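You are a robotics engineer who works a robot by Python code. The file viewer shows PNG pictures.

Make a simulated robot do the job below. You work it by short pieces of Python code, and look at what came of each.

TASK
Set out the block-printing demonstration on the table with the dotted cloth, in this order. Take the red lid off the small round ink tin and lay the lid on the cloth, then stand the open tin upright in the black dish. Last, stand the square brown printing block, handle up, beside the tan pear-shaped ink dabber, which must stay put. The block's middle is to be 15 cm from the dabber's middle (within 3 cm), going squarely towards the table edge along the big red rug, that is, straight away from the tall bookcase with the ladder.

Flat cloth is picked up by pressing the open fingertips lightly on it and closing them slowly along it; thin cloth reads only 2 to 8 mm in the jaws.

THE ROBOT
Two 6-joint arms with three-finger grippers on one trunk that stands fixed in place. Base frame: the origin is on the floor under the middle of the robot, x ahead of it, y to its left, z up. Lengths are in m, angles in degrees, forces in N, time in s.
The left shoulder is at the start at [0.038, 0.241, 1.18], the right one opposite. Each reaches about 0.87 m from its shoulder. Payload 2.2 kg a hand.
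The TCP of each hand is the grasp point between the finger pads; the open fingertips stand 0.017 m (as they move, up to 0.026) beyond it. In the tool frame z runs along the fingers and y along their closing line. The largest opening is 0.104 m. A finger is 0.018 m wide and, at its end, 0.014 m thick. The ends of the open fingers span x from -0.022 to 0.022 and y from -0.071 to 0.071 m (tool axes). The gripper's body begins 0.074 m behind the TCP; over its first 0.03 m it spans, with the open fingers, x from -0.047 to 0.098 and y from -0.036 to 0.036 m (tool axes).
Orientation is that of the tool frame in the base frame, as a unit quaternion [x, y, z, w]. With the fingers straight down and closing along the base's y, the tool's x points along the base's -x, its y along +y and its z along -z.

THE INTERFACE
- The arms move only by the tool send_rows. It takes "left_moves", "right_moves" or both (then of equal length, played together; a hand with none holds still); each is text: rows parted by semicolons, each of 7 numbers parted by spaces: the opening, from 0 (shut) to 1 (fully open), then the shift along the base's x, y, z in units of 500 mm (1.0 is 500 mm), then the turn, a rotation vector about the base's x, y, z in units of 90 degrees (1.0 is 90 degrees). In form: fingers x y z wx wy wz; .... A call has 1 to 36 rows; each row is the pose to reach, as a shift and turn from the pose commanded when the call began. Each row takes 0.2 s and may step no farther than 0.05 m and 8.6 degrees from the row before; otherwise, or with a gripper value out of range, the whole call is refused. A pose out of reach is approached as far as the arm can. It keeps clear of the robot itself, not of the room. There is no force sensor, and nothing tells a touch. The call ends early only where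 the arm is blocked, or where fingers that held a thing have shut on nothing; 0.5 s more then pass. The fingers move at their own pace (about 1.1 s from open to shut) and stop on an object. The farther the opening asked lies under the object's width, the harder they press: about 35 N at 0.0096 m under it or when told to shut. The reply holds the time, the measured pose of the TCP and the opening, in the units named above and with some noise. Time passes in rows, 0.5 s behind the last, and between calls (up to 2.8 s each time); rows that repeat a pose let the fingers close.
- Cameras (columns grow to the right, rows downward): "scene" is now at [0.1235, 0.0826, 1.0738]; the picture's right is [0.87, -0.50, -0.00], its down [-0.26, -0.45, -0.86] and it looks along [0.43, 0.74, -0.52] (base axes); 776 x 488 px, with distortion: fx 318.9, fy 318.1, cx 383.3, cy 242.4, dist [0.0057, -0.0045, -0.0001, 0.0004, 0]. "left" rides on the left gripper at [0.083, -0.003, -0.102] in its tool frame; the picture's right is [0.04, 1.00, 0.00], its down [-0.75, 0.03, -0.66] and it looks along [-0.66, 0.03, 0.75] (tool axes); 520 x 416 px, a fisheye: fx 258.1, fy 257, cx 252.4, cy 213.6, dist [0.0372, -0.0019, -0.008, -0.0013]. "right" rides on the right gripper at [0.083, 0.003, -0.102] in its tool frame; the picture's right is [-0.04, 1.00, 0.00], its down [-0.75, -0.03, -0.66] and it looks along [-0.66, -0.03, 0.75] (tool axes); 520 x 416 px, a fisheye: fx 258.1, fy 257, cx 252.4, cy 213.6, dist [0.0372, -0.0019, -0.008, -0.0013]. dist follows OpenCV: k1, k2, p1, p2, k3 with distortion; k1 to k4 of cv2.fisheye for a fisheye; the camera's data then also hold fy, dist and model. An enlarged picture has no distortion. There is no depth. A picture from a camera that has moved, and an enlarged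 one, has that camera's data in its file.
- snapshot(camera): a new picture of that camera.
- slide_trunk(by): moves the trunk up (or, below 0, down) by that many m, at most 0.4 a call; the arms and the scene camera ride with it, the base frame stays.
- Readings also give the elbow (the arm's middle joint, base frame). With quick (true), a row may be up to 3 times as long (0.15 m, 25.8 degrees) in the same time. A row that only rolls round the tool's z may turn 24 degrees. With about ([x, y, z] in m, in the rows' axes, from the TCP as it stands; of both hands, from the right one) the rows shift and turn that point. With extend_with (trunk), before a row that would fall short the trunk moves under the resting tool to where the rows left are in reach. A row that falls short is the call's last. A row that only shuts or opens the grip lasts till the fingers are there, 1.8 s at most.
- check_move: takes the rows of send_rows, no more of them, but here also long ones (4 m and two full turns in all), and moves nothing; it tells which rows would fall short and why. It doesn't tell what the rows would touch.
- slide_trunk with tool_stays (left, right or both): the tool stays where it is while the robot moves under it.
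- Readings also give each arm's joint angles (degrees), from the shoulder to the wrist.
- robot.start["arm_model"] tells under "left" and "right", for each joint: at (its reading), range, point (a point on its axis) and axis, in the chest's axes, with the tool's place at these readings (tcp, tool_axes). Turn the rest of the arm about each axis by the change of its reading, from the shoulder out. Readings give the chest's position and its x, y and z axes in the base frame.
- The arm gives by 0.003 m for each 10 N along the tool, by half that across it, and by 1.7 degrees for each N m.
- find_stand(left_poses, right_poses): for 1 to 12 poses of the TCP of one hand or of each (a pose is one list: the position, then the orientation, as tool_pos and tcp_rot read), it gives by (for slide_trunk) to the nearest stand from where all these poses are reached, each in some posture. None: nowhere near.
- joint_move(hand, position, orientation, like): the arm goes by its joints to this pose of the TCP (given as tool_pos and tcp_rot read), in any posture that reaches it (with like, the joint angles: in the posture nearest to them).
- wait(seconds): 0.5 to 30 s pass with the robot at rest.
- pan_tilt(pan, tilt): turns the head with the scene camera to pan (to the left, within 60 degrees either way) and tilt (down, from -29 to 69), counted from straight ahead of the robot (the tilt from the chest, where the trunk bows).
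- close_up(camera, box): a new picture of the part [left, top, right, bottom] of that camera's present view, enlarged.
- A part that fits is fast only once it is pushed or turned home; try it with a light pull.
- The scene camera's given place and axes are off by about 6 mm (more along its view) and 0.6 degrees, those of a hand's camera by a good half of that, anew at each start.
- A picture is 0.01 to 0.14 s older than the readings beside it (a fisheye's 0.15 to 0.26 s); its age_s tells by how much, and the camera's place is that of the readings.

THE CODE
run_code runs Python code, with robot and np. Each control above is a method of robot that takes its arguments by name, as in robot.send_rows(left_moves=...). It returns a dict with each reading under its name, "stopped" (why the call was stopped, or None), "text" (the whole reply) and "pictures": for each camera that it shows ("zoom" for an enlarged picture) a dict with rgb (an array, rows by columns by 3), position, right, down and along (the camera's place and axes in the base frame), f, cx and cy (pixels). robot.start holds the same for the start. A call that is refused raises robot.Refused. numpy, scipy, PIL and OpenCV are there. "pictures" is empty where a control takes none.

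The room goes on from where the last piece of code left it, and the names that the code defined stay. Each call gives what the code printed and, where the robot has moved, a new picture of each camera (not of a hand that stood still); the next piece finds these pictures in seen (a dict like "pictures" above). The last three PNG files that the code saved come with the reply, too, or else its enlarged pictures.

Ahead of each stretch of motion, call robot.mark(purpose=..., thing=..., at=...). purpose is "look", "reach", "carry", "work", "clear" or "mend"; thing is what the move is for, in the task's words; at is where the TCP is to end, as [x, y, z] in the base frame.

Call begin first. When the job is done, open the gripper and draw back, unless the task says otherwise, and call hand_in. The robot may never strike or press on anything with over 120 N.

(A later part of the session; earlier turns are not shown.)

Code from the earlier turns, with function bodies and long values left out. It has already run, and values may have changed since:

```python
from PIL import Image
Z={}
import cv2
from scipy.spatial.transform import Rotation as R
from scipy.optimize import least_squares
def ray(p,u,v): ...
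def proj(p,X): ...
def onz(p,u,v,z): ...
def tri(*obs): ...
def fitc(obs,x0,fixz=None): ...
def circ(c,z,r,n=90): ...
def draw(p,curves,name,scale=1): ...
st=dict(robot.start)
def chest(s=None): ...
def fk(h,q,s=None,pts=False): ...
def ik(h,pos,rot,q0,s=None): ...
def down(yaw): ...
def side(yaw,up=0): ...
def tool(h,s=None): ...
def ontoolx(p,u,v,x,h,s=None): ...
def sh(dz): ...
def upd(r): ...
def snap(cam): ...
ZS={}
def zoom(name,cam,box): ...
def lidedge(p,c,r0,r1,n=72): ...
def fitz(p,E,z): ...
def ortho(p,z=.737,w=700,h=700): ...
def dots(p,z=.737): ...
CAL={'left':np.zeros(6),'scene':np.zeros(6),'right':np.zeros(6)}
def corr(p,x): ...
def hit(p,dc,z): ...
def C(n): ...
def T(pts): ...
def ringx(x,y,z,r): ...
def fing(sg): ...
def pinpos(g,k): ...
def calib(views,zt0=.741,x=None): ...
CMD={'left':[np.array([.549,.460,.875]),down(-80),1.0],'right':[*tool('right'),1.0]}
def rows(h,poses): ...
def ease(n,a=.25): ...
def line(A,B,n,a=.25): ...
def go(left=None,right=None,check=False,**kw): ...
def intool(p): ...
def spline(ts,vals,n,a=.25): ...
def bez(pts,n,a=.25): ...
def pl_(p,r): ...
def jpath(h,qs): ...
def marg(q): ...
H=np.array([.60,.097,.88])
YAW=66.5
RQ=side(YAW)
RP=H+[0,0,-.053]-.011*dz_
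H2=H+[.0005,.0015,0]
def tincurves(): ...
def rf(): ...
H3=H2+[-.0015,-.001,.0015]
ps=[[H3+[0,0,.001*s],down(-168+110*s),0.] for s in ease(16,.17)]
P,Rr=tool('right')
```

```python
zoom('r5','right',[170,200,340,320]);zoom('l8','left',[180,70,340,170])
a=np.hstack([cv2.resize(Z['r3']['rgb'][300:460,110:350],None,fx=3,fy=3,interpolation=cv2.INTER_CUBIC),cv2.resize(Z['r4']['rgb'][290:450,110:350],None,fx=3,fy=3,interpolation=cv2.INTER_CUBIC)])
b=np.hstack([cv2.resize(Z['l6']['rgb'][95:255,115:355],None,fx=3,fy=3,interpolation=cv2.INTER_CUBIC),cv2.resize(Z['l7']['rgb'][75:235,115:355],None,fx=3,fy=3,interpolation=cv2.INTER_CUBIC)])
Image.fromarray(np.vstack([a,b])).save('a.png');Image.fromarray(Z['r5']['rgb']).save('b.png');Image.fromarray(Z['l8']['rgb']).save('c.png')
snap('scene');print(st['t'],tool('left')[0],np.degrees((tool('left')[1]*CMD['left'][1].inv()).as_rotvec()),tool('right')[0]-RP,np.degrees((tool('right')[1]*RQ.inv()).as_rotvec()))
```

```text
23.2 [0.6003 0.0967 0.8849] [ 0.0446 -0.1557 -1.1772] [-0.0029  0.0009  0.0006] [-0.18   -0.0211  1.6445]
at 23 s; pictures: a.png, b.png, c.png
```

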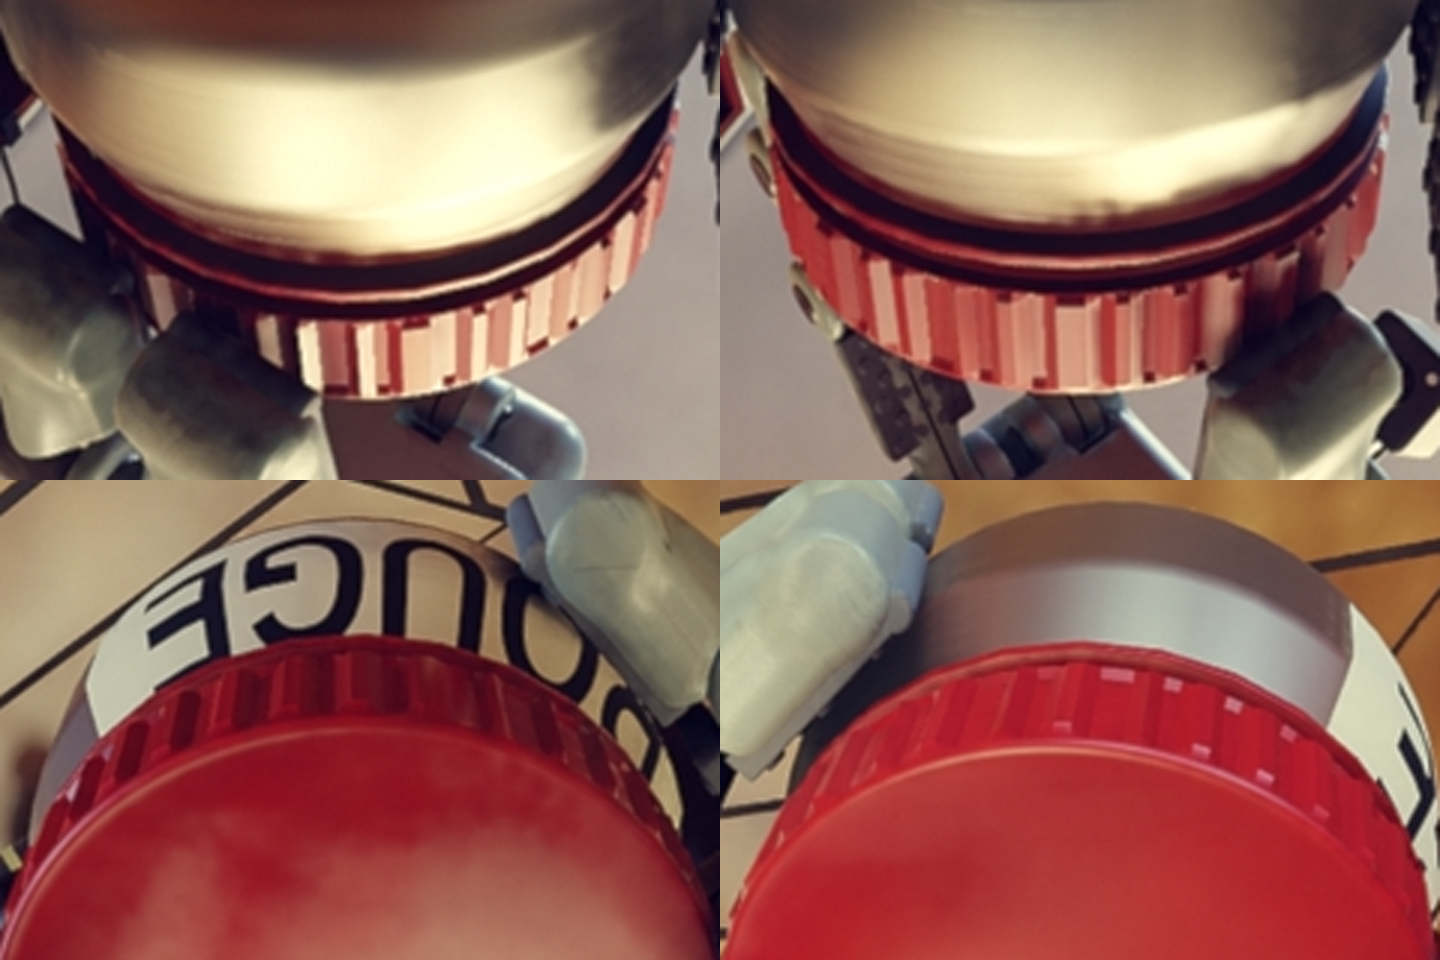

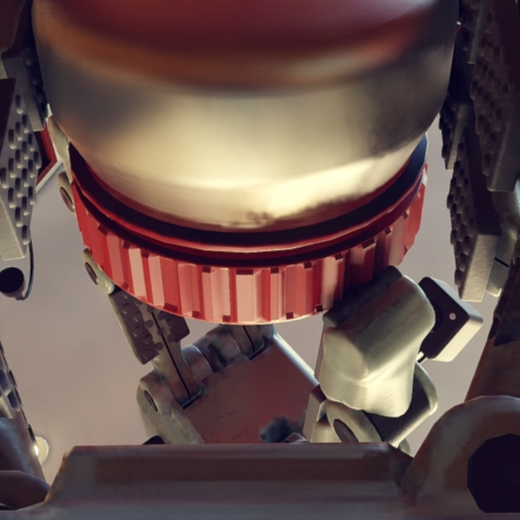

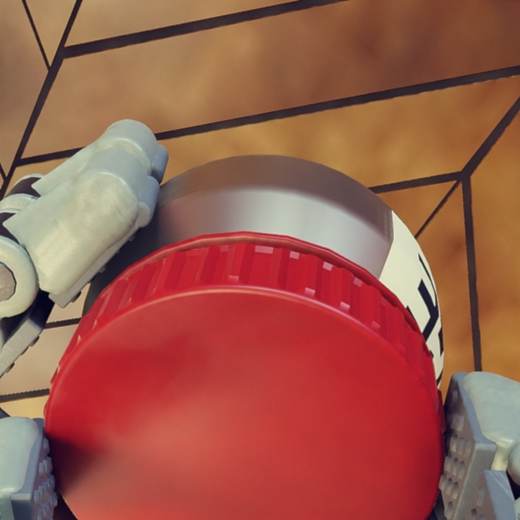

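```python
def frame(x): return np.array(x[:3]),R.from_rotvec([x[3],x[4],0])
def fitpose(obs,x0):
    def res(x):
        c,Q=frame(x);n=Q.apply([0,0,1]);r=[]
        for p,pts,h,rad,w in obs:
            for u,v in pts:
                o,d=ray(p,u,v);cc=c+h*n;X=o+d*((cc-o)@n)/(d@n);r.append(w*(np.linalg.norm(X-cc)-rad))
        return np.array(r)
    s=least_squares(res,x0);return s.x,np.abs(s.fun).max()
def tc(x,prof=[(0,.0368),(-.0135,.0375),(-.0195,.0372),(-.036,.04),(-.048,.04),(-.054,.036)]):
    c,Q=frame(x);return [c+Q.apply(circ([0,0],h,r)) for h,r in prof]
l7=corr(Z['l7'],CAL['left']);l6=corr(Z['l6'],CAL['left']);h4=C('h4');h3=C('h3')
E7=[(115,244),(125,210),(160,177),(200,163),(235,162),(280,171),(320,194),(348,230),(356,265),(345,305),(305,340),(245,353),(180,338),(133,298)]
Eh4=[(204,166),(215,135),(250,109),(300,100),(350,104),(474,205),(350,264),(300,254),(250,230),(217,200)]
xa,e=fitpose([(l7,E7,0,.0368,1)],[.6,.097,.87,0,0]);print(xa,np.degrees(xa[3:]),e)
xb,e=fitpose([(h4,Eh4,0,.0368,1)],xa);print(xb,np.degrees(xb[3:]),e)
x7,e=fitpose([(l7,E7,0,.0368,1),(h4,Eh4,0,.0368,.3)],xa);print(x7,np.degrees(x7[3:]),e)
draw(l7,tc(x7),'a.png',2);draw(h4,tc(x7),'b.png');draw(Z['r4'],tc(x7),'c.png')
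```

```text
[ 0.5987  0.0993  0.8707  0.1427 -0.057 ] [ 8.1766 -3.2683] 0.0003261070149980852
[ 0.5862  0.0981  0.8764  0.0923 -0.0608] [ 5.2882 -3.4849] 0.0002820264916727558
[ 0.599   0.0987  0.8693  0.1232 -0.0765] [ 7.0573 -4.3853] 0.0009679555975184675
at 23 s; pictures: a.png, b.png, c.png
```

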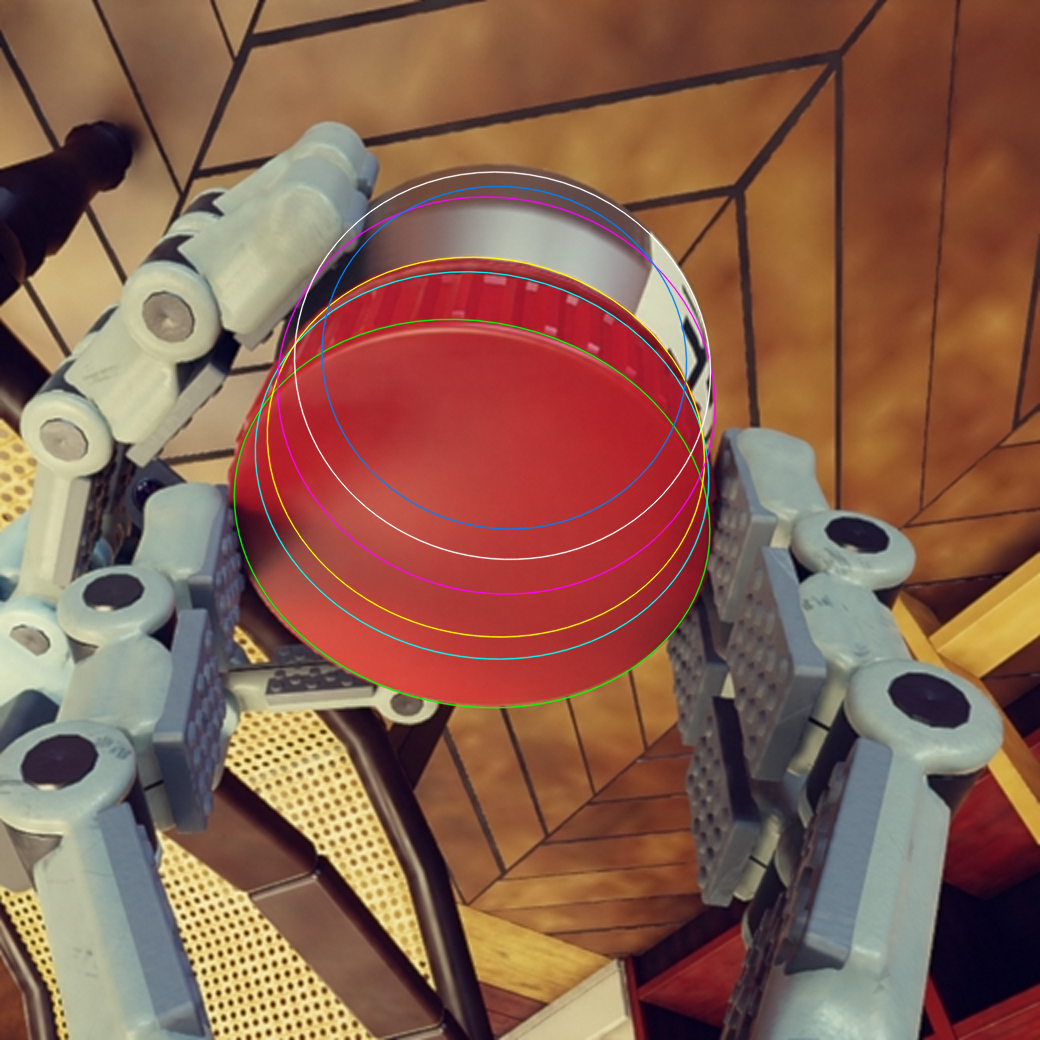

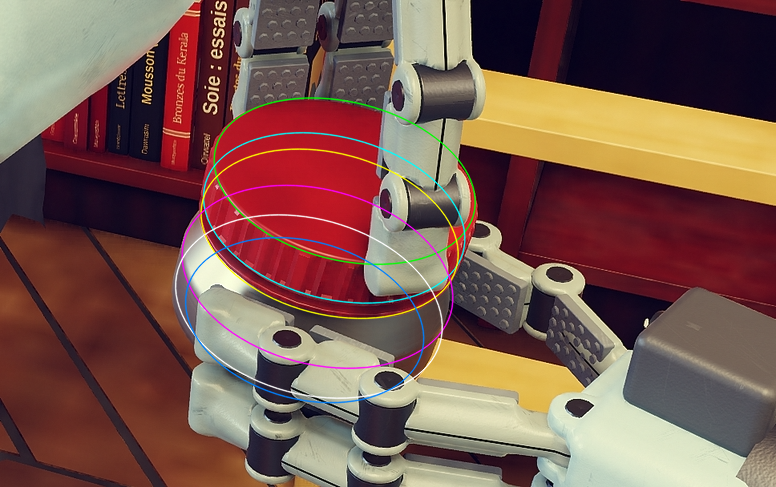

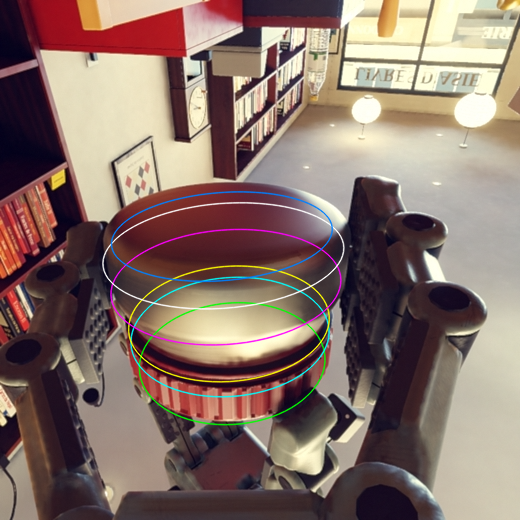

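```python
E6=[(113,266),(123,228),(158,193),(198,177),(235,174),(280,183),(320,205),(347,240),(356,275),(345,320),(305,358),(240,372),(178,358),(131,318)]
x6,e=fitpose([(l6,E6,0,.0368,1)],[.6,.097,.87,0,0]);print(x6,np.degrees(x6[3:]),e)
def unwrap(p,x,a0,a1,W=1400):
    c,Q=frame(x);hs=np.linspace(.002,-.045,200);rs=np.interp(-hs,[0,.002,.0195,.0205,.036,.048],[.0368,.0375,.0372,.036,.04,.04])
    A=np.radians(np.linspace(a0,a1,W));X=np.stack([np.outer(rs,np.cos(A)),np.outer(rs,np.sin(A)),np.outer(hs,A*0+1)],-1).reshape(-1,3)
    uv=proj(p,c+Q.apply(X)).astype(np.float32);im=cv2.remap(p['rgb'],uv[:,0].reshape(200,W),uv[:,1].reshape(200,W),cv2.INTER_CUBIC)
    for a in range(int(np.ceil(a0/10))*10,int(a1),10):
        u=int((a-a0)/(a1-a0)*W);cv2.line(im,(u,185),(u,199),(0,255,0),1);cv2.putText(im,str(a),(u+2,196),0,.35,(0,255,0))
    return im
P6,R6=tool('left',ZS['l6']);x6=np.r_[P6+R6.apply([.0005,0,.011]),0,0]
xa2=xa.copy()
Image.fromarray(np.vstack([unwrap(l6,x6,-50,190),unwrap(l7,xa2,-50,190),unwrap(corr(Z['l8'],CAL['left']),xa2,-50,190),unwrap(h3,x6,100,280),unwrap(h4,x7,100,280)])).save('a.png')
```

```text
[ 0.6012  0.0985  0.8723 -0.0901 -0.0304] [-5.1646 -1.7425] 0.00024385147419599823
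at 23 s; pictures: a.png
```

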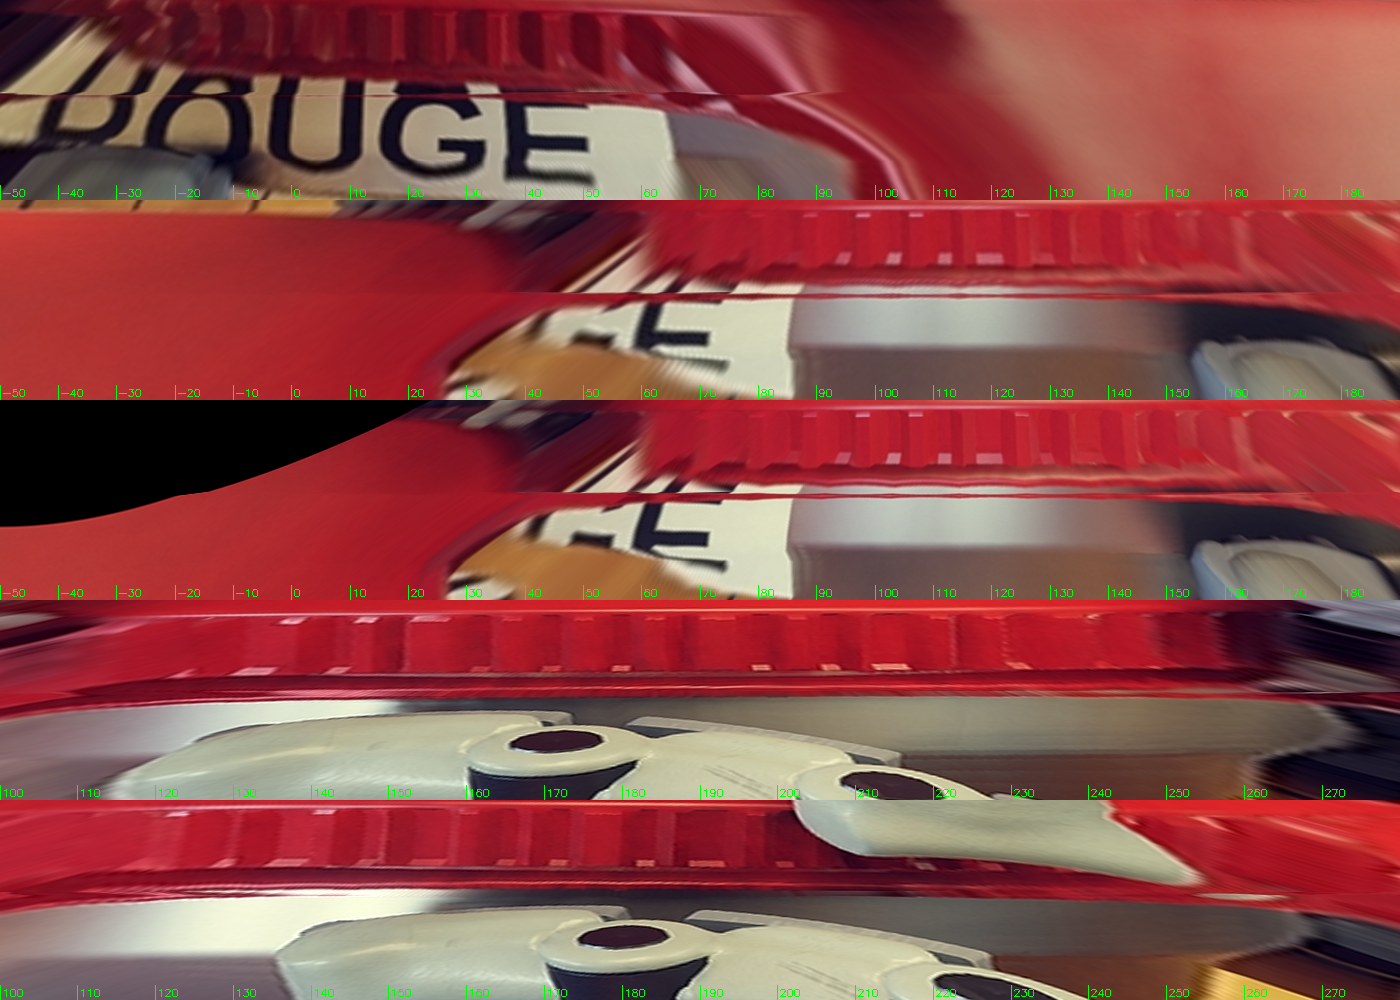

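```python
n=frame(xa)[1].apply([0,0,1]);print(n)
tgt=CMD['left'][0]+[0,0,.002]+.010*n
robot.mark(purpose='work',thing='red lid of the ink tin',at=tgt.tolist())
p=CMD['left'][0]
ps=[[p+(tgt-p)*s,down(-58-min(1,s*3)*2.8),0.] for s in ease(6,.2)]
r=go(left=ps)
zoom('h5','scene',[405,190,505,275]);zoom('r6','right',[130,90,400,300]);zoom('l9','left',[140,70,390,300])
P,Rr=tool('right');print(Rr.inv().apply(tool('left')[0]-P),P-RP,np.degrees((Rr*RQ.inv()).as_rotvec()))
```

```text
[-0.0568 -0.1421  0.9882]
t: 24.6
left_tool_pos: [0.6009, 0.0958, 0.8949]
left_tcp_rot: [0.501, 0.865, 0.001, 0.003]
left_finger_gap: 0.0715
left_joint angles: [48.6, -15.9, 0.0, 59.2, -11.3, -106.2, -51.8]
right_tool_pos: [0.5934, 0.0891, 0.8272]
right_tcp_rot: [-0.393, 0.587, 0.387, 0.593]
right_finger_gap: 0.0757
right_joint angles: [36.6, -12.3, 0.0, 28.8, 95.9, -58.9, -121.3]
left joints allow a turn about the tool's z of: [120.0, -220.0]
trunk travel left (down, up): [-0.443, 0.298]
chest position: [0.0114, 0.0003, 1.2518]
head pan, tilt: [22.0, 36.1]
left err [ 0.0025 -0.0003  0.0005] [-0.08 -0.35  0.64]
[-0.0676 -0.0051  0.0093] [-0.0022  0.0022  0.0002] [-0.14   -0.673   0.4308]
at 25 s; pictures: scene, right, left, 131_zoom.png, 132_zoom.png, 133_zoom.png
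```

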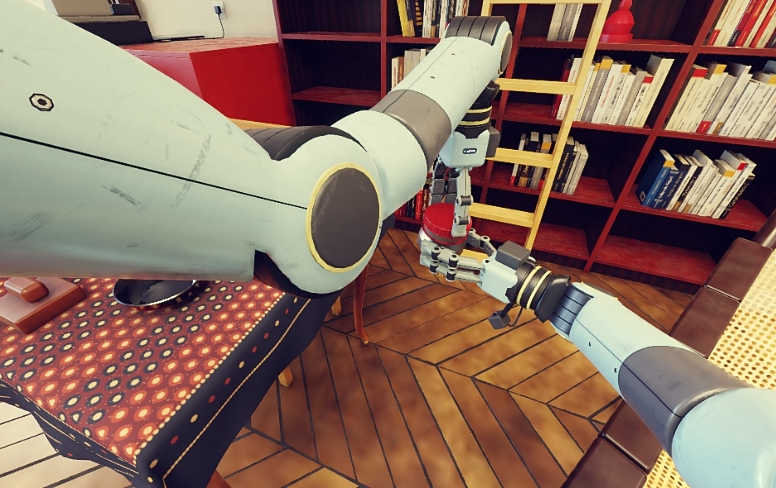

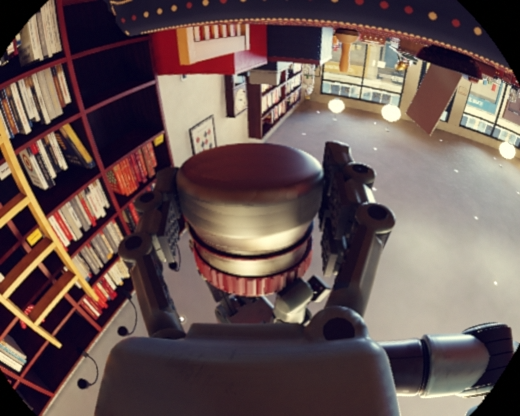

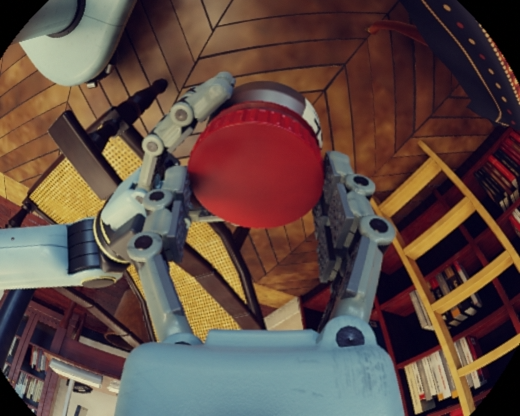

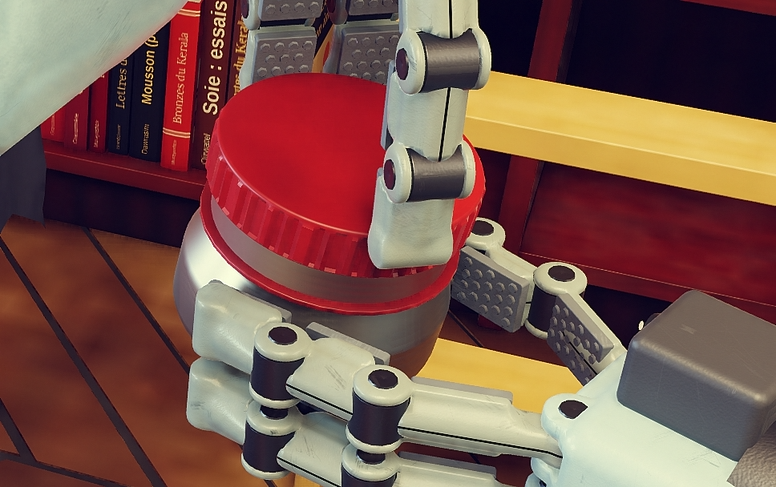

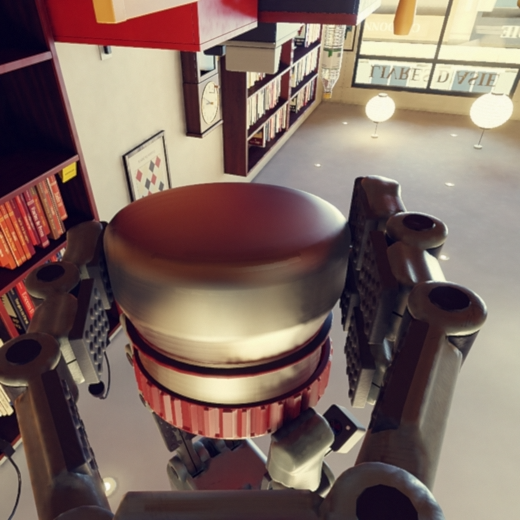

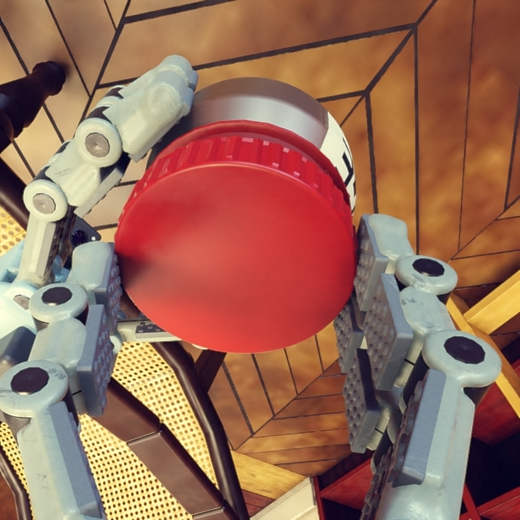

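```python
p,q,_=CMD['left']
tgt=p+.021*n+[.003,-.001,0]
robot.mark(purpose='work',thing='red lid of the ink tin',at=tgt.tolist())
ps=[[p+.021*n*s+np.array([.003,-.001,0])*min(1,s*4),q,0.] for s in ease(5,.2)]
r=go(left=ps)
zoom('h6','scene',[405,180,505,275]);zoom('r7','right',[130,90,400,300]);zoom('l10','left',[140,70,390,300])
P,Rr=tool('right');print(Rr.inv().apply(tool('left')[0]-P),P-RP,np.degrees((Rr*RQ.inv()).as_rotvec()))
```

```text
t: 25.9
left_tool_pos: [0.6009, 0.0915, 0.9164]
left_tcp_rot: [0.506, 0.863, 0.002, 0.002]
left_finger_gap: 0.0715
left_joint angles: [50.1, -16.5, 0.0, 60.2, -11.7, -108.9, -52.2]
right_tool_pos: [0.5953, 0.0878, 0.8262]
right_tcp_rot: [-0.389, 0.59, 0.387, 0.592]
right_finger_gap: 0.0757
right_joint angles: [36.7, -12.1, 0.0, 28.5, 96.1, -58.8, -120.9]
left joints allow a turn about the tool's z of: [120.0, -220.0]
trunk travel left (down, up): [-0.443, 0.298]
chest position: [0.0115, 0.0003, 1.2518]
head pan, tilt: [22.0, 36.1]
left err [ 0.0007 -0.0006  0.0013] [ 0.08 -0.31  0.03]
[-0.0902 -0.004   0.0057] [-0.0003  0.0009 -0.0008] [-0.0467 -0.2244  0.0709]
at 26 s; pictures: scene, right, left, 136_zoom.png, 137_zoom.png, 138_zoom.png
```

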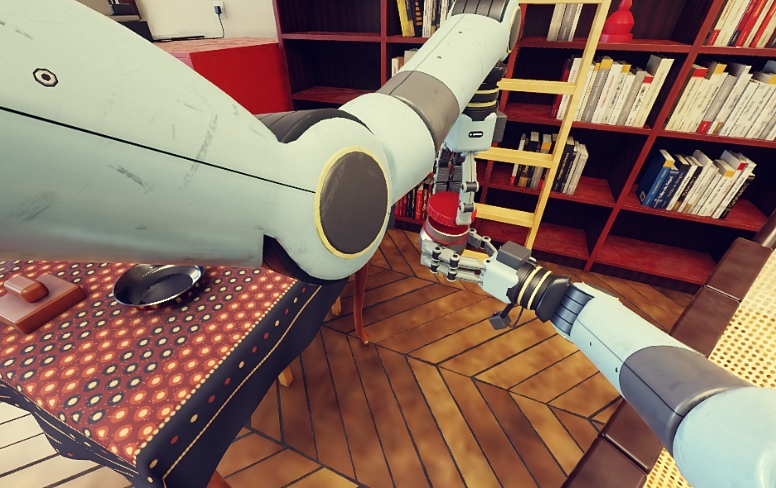

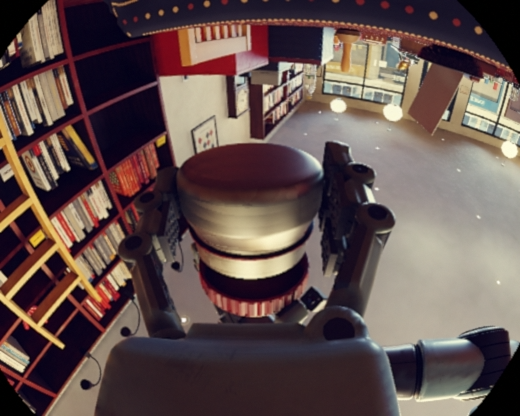

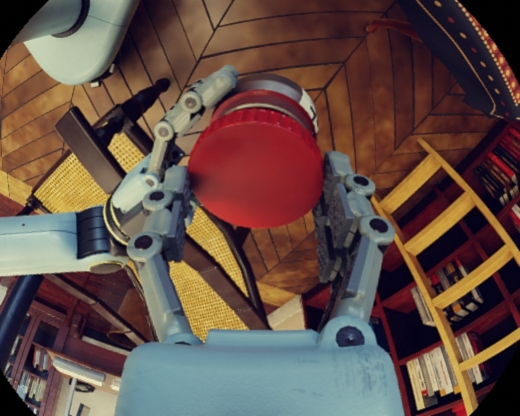

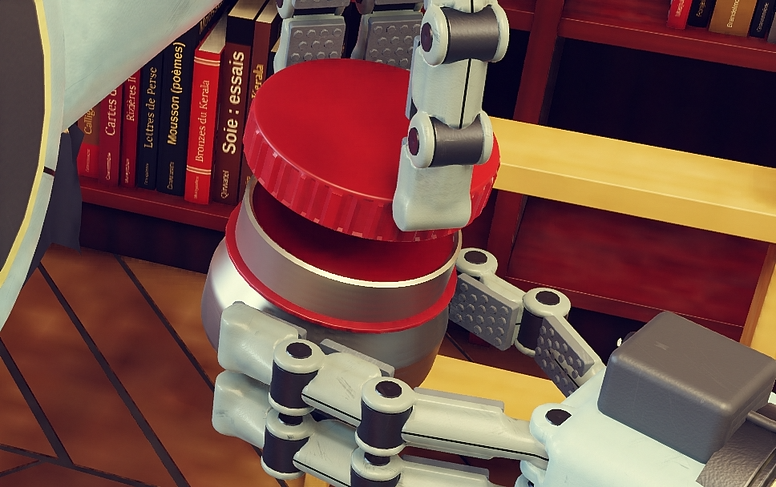

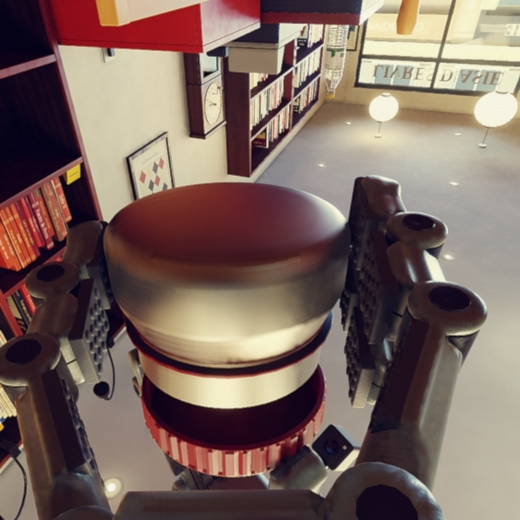

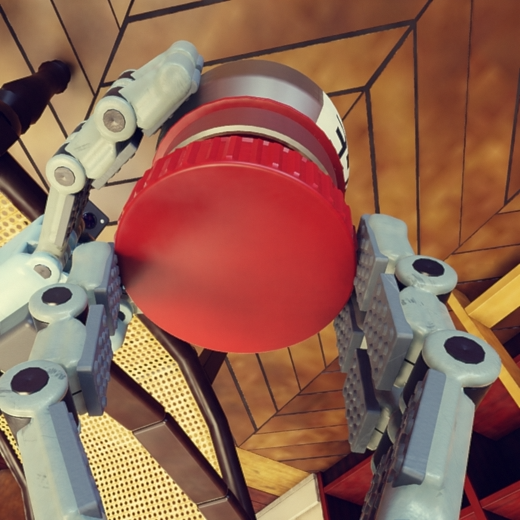

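```python
l10=corr(Z['l10'],CAL['left']);h6=C('h6')
xl,e=fitpose([(l10,E7,0,.0368,1),(h6,[(253,112),(265,85),(300,65),(350,60),(400,68),(400,199),(350,191),(300,168),(265,139)],0,.0368,.3),(h6,[(245,160),(262,188),(300,216),(350,235),(400,243)],-.0135,.0375,.3)],[.6,.09,.9,.12,-.06]);print(xl,np.degrees(xl[3:]),e)
xt,e=fitpose([(h6,[(245,198),(252,225),(285,258),(330,280),(380,288),(425,281),(452,263),(461,240)],-.002,.0342,.5),(h6,[(225,240),(240,277),(290,316),(370,335),(420,327),(450,303)],-.0195,.0372,.5),(l10,[(180,145),(205,131),(240,125),(280,133),(310,152),(330,175)],-.002,.0342,1),(l10,[(165,130),(195,106),(240,95),(285,106),(320,132),(340,165)],-.0195,.0372,1)],xa);print(xt,np.degrees(xt[3:]),e)
draw(h6,tc(xt,[(-.002,.0342),(-.0195,.0372),(-.048,.04)])+tc(xl,[(0,.0368),(-.0135,.0375)]),'a.png')
P,Q=tool('left');wl=np.radians([7.6,-3.7,0])
lid_in=Q.inv().apply(xl[:3]-P);print('lid top in tool',lid_in)
Qp=R.from_rotvec(-wl)*CMD['left'][1]
LID=np.array([.535,.45,.741+.0137]);Pp=LID-Qp.apply(lid_in);print(Pp,ik('left',Pp,Qp,[40,25,0,50,20,-95,-70]))
RQ2=side(YAW,-8.5);RP2=RP-RQ.apply([0,0,.212])+RQ2.apply([0,0,.212])+[0,0,.004];print(RP2,ik('right',RP2,RQ2,st['right_joint angles']))
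N=17
pl=bez([CMD['left'][0],[.62,.25,.915],Pp+[.01,-.02,.12],Pp+[0,0,.012]],N,.25)
LPs=[[p,R.from_rotvec(-wl*s**2)*CMD['left'][1],0.] for p,s in zip(pl,ease(N))]
RPs=line(CMD['right'],[RP2,RQ2,0.],8,.4);RPs+=[RPs[-1]]*(N-8)
q=st['left_joint angles']
for a in LPs: q,e=ik('left',a[0],a[1],q);print(a[0],q,e)
go(left=LPs,right=RPs,check=True)
```

```text
[ 0.5982  0.0936  0.9001  0.1377 -0.0565] [ 7.889  -3.2383] 0.000477878076014393
[ 0.6001  0.0959  0.8687  0.1153 -0.0557] [ 6.6055 -3.1941] 0.0008601458266932066
lid top in tool [ 0.0032 -0.0014  0.0163]
[0.5388 0.4501 0.7709] (array([ 41.5,  23.7,   0. ,  44.7,  24.4, -92.5, -77.5]), 0.0)
[0.5947 0.0848 0.7997] (array([  35.4,  -12.2,    0. ,   31.6,   85.5,  -54.8, -113.6]), 0.0)
[0.6007 0.0959 0.9151] [  49.9  -16.     0.    60.5  -11.3 -109.   -52.5] 0.0
[0.6019 0.1073 0.915 ] [  49.7  -14.8    0.    61.1  -10.5 -109.4  -53.3] 0.0
[0.6031 0.1264 0.9147] [  49.4  -12.8    0.    62.2   -9.1 -110.   -54.5] 0.0
[0.6037 0.1532 0.9138] [  48.9   -9.8    0.    63.6   -7.  -110.8  -56.1] 0.0
[0.6026 0.1855 0.9119] [  48.2   -6.2    0.    65.3   -4.2 -111.6  -57.9] 0.0
[0.5998 0.2178 0.909 ] [  47.3   -2.4    0.    66.6   -1.  -112.2  -59.5] 0.0
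[0.5955 0.2498 0.9049] [  46.4    1.5    0.    67.6    2.4 -112.5  -60.9] 0.0
[0.5899 0.2814 0.8995] [  45.4    5.4    0.    68.2    6.  -112.4  -62.3] 0.0
[0.5832 0.3124 0.8924] [  44.3    9.4    0.    68.2    9.7 -111.8  -63.7] 0.0
[0.5756 0.3427 0.8831] [  43.2   13.2    0.    67.6   13.5 -110.8  -65.1] 0.0
[0.5672 0.3718 0.8712] [  42.1   16.8    0.    66.1   17.  -109.1  -66.7] 0.0
[0.5585 0.399  0.8557] [  41.    20.     0.    63.7   20.3 -106.7  -68.6] 0.0
[0.55   0.4228 0.8356] [  40.3   22.5    0.    60.    22.8 -103.5  -71. ] 0.0
[0.5439 0.4384 0.8147] [  40.1   23.8    0.    55.6   24.3 -100.2  -73.3] 0.0
[0.5406 0.4462 0.7976] [ 40.4  24.2   0.   51.5  24.8 -97.3 -75.1] 0.0
[0.5392 0.4493 0.7866] [ 40.8  24.2   0.   48.6  24.9 -95.4 -76.2] 0.0
[0.5388 0.4501 0.7829] [ 41.   24.1   0.   47.6  24.9 -94.7 -76.6] 0.0
every row is in reach
at 26 s; pictures: scene, a.png
```

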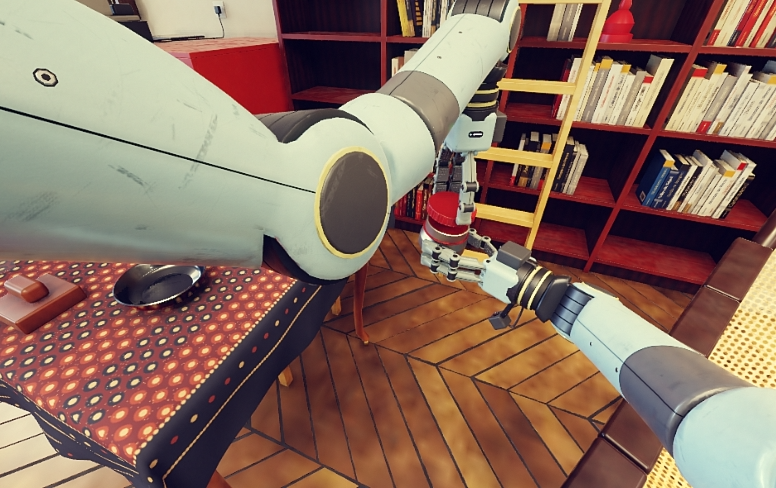

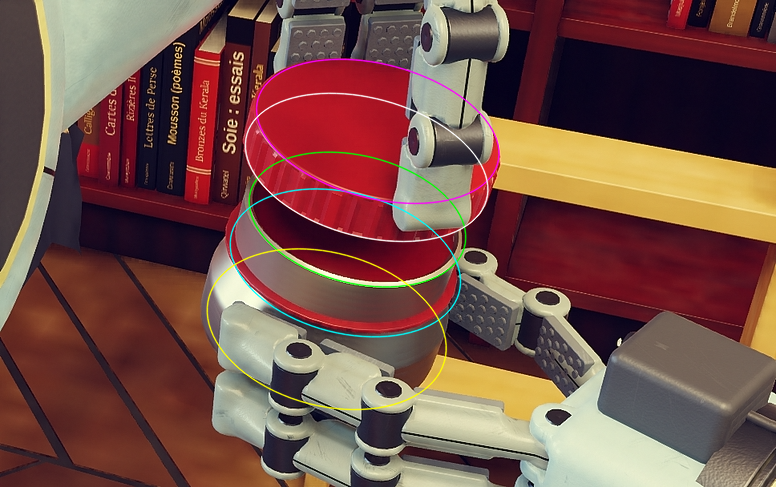

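```python
tin_inR=(tool('right')[1].inv().apply(xt[:3]-tool('right')[0]))
robot.mark(purpose='carry',thing='red lid',at=Pp.tolist())
r=go(left=LPs,right=RPs)
S4=snap('scene');L4=snap('left')
uv=proj(S4,LID)[0];zoom('p1','scene',[int(uv[0]-45),int(uv[1]-42),int(uv[0]+45),int(uv[1]+22)])
uv=proj(S4,RP2+[0,0,.02])[0];zoom('t1','scene',[int(uv[0]-48),int(uv[1]-36),int(uv[0]+42),int(uv[1]+34)])
P,Q=tool('left');c=P+Q.apply(lid_in);print(c)
draw(C('p1'),[circ(c,c[2],.0368),circ(c,c[2]-.0135,.0375),circ(c,.741,.0375)],'a.png');Image.fromarray(Z['t1']['rgb']).save('b.png')
```

```text
t: 29.8
left_tool_pos: [0.5399, 0.4502, 0.7841]
left_tcp_rot: [0.504, 0.86, -0.073, 0.005]
left_finger_gap: 0.0715
left_joint angles: [41.3, 24.1, 0.0, 47.2, 24.7, -94.8, -76.7]
right_tool_pos: [0.5935, 0.0856, 0.8011]
right_tcp_rot: [-0.414, 0.634, 0.357, 0.547]
right_finger_gap: 0.0757
right_joint angles: [34.8, -12.4, 0.0, 32.8, 85.2, -54.7, -112.9]
left joints allow a turn about the tool's z of: [90.0, -240.0]
right joints allow a turn about the tool's z of: [280.0, -60.0]
trunk travel left (down, up): [-0.443, 0.298]
chest position: [0.0115, 0.0005, 1.2518]
head pan, tilt: [22.0, 36.1]
left err [0.0011 0.0001 0.0012] [0.09 0.05 0.05]
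right err [-0.0012  0.0008  0.0014] [ 0.05 -0.04 -0.22]
[0.5361 0.4501 0.7679]
at 30 s; pictures: scene, right, left, a.png, b.png
```

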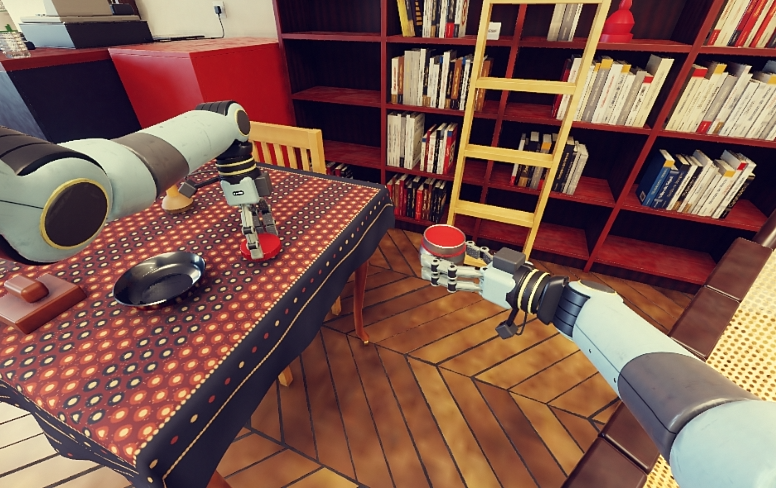

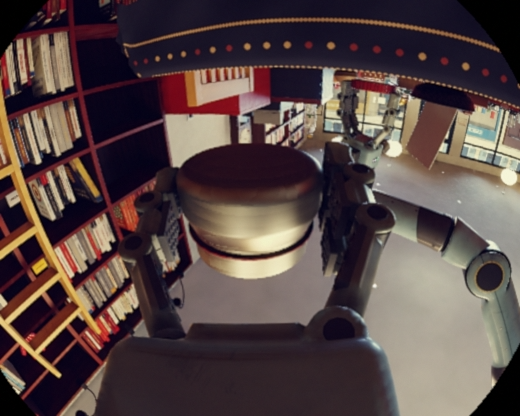

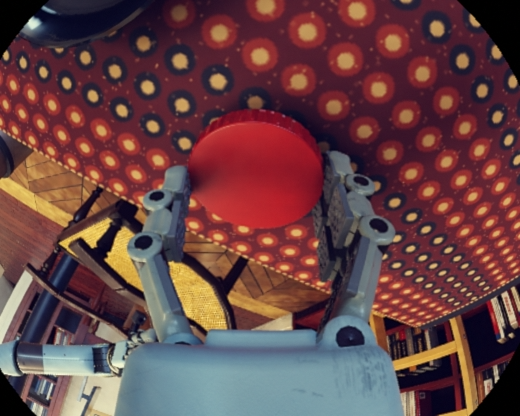

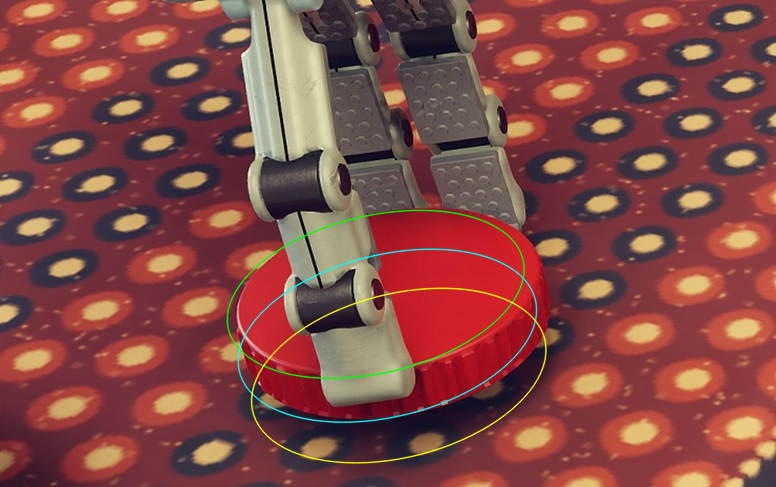

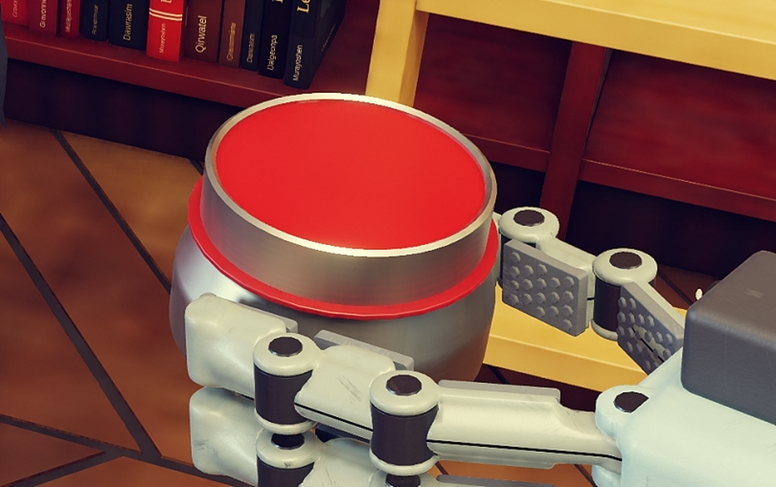

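```python
Pd=Pp-[0,0,.001]
robot.mark(purpose='carry',thing='red lid',at=Pd.tolist())
r=go(left=line(CMD['left'],[Pd,Qp,0.],3,.3))
robot.mark(purpose='clear',thing='red lid',at=Pd.tolist())
r=go(left=[[Pd,Qp,.72],[Pd,Qp,.86]])
uv=proj(S4,LID)[0];zoom('p2','scene',[int(uv[0]-45),int(uv[1]-42),int(uv[0]+45),int(uv[1]+22)])
t1=C('t1')
rimE=[(204,158),(220,125),(260,102),(320,93),(390,99),(450,124),(487,160),(497,193),(480,228),(430,251),(365,256),(290,241),(235,209)]
ringE=[(187,212),(200,250),(250,292),(320,317),(380,321),(440,309),(485,278),(499,243)]
P,Q=tool('right');print('pred',P+Q.apply(tin_inR))
xt2,e=fitpose([(t1,rimE,-.002,.0336,1),(t1,ringE,-.0195,.0368,1)],[.6,.1,.84,0,0]);print(xt2,np.degrees(xt2[3:]),e)
for z in(.835,.838,.841): print(z,fitz(t1,rimE,z))
zoom('r8','right',[130,90,400,300])
```

```text
t: 30.9
left_tool_pos: [0.5395, 0.4504, 0.772]
left_tcp_rot: [0.504, 0.86, -0.073, 0.005]
left_finger_gap: 0.0715
left_joint angles: [41.8, 23.6, 0.0, 44.4, 24.3, -92.4, -77.5]
right_tool_pos: [0.5934, 0.0856, 0.8012]
right_tcp_rot: [-0.415, 0.633, 0.358, 0.547]
right_finger_gap: 0.0757
right_joint angles: [34.8, -12.4, 0.0, 32.9, 85.1, -54.7, -112.9]
left joints allow a turn about the tool's z of: [90.0, -250.0]
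trunk travel left (down, up): [-0.443, 0.298]
chest position: [0.0114, 0.0006, 1.2518]
head pan, tilt: [22.0, 36.1]
left err [0.0007 0.0003 0.0021] [0.09 0.05 0.05]
t: 31.8
left_tool_pos: [0.5392, 0.4502, 0.7716]
left_tcp_rot: [0.504, 0.86, -0.074, 0.005]
left_finger_gap: 0.0892
left_joint angles: [41.8, 23.6, 0.0, 44.3, 24.2, -92.4, -77.5]
right_tool_pos: [0.5935, 0.0856, 0.8012]
right_tcp_rot: [-0.414, 0.633, 0.357, 0.548]
right_finger_gap: 0.0757
right_joint angles: [34.8, -12.4, 0.0, 32.9, 85.1, -54.7, -112.9]
left joints allow a turn about the tool's z of: [90.0, -250.0]
trunk travel left (down, up): [-0.443, 0.298]
chest position: [0.0114, 0.0006, 1.2518]
head pan, tilt: [22.0, 36.1]
left err [0.0004 0.0001 0.0017] [-0.01  0.11  0.05]
pred [0.6009 0.0991 0.8419]
[ 0.5959  0.0992  0.8447  0.0173 -0.0001] [ 0.9887 -0.0064] 0.0011614673251428842
0.835 (array([0.6066, 0.1013, 0.035 ]), np.float64(0.00029))
0.838 (array([0.6022, 0.1006, 0.0347]), np.float64(0.00028))
0.841 (array([0.5978, 0.0999, 0.0344]), np.float64(0.00028))
at 32 s; pictures: scene, left, 150_zoom.png, 151_zoom.png
```

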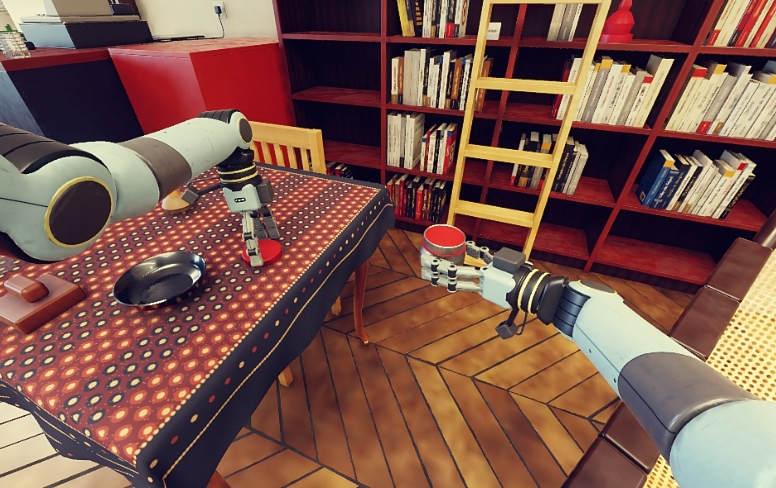

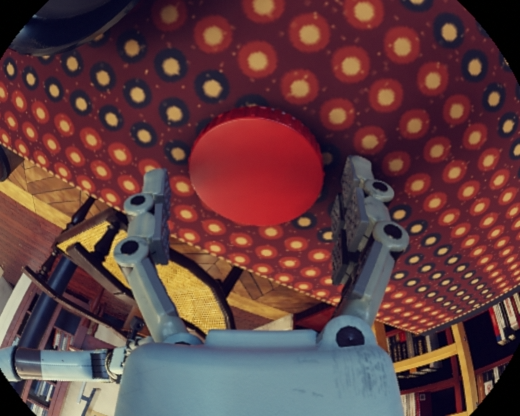

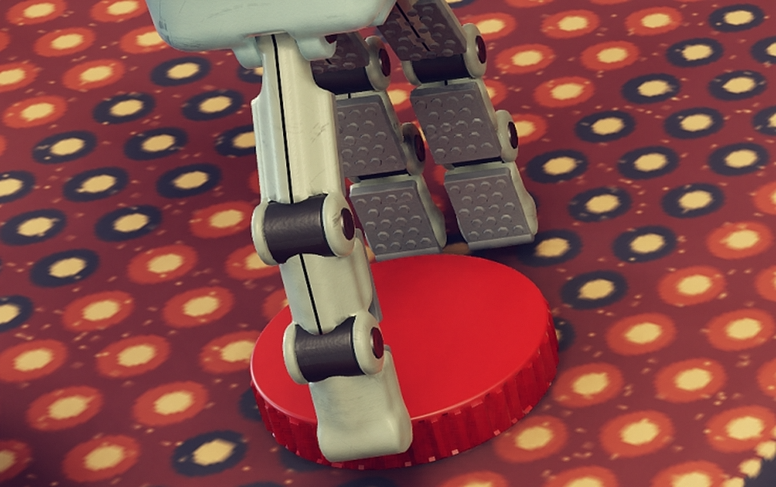

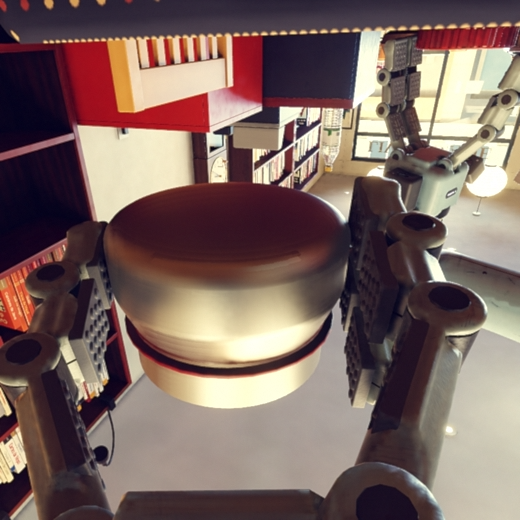

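```python
TG=np.array([.600,.0985,.849]);Tpre=TG+[0,0,.028];Qt=down(-23.5)
N=16
pl=bez([Pd,Pd+[.003,.006,.13],[.58,.30,.90],Tpre+[0,.01,.045],Tpre],N,.25)
w=(Qt*Qp.inv()).as_rotvec()
sm=lambda s,a,b:(lambda t:t*t*(3-2*t))(np.clip((s-a)/(b-a),0,1))
LPs=[[p,R.from_rotvec(w*sm(s,.02,.95))*Qp,.86] for p,s in zip(pl,ease(N))]
print(pl)
t=robot.check_move(left_moves=rows('left',LPs))['text'];print(t);assert 'every row' in t
robot.mark(purpose='reach',thing='open ink tin',at=TG.tolist())
r=go(left=LPs)
zoom('l11','left',[170,70,350,240]);zoom('h7','scene',[395,185,505,290])
```

```text
[[0.5389 0.4502 0.7744]
 [0.5395 0.4497 0.7878]
 [0.5413 0.4451 0.8097]
 [0.5456 0.4301 0.8368]
 [0.5519 0.4035 0.8598]
 [0.5586 0.3718 0.8754]
 [0.5652 0.3382 0.8861]
 [0.5714 0.3036 0.8934]
 [0.5774 0.2685 0.8984]
 [0.583  0.2331 0.9014]
 [0.5882 0.1976 0.9026]
 [0.593  0.162  0.9014]
 [0.5968 0.1311 0.8972]
 [0.5991 0.11   0.89  ]
 [0.5999 0.1001 0.8812]
 [0.6    0.0985 0.877 ]]
every row is in reach
t: 35.6
left_tool_pos: [0.6001, 0.0969, 0.8764]
left_tcp_rot: [0.204, 0.979, 0.001, 0.001]
left_finger_gap: 0.0892
left_joint angles: [48.1, -15.5, 0.0, 56.8, -11.1, -103.6, -15.0]
right_tool_pos: [0.5935, 0.0854, 0.8012]
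right_tcp_rot: [-0.414, 0.634, 0.357, 0.547]
right_finger_gap: 0.0757
right_joint angles: [34.8, -12.4, 0.0, 32.9, 85.1, -54.7, -112.9]
left joints allow a turn about the tool's z of: [150.0, -180.0]
trunk travel left (down, up): [-0.443, 0.298]
chest position: [0.0114, 0.0003, 1.2519]
head pan, tilt: [22.0, 36.1]
left err [ 0.0001 -0.0016 -0.0006] [ 0.09 -0.14 -0.04]
at 36 s; pictures: scene, left, 155_zoom.png, 156_zoom.png
```

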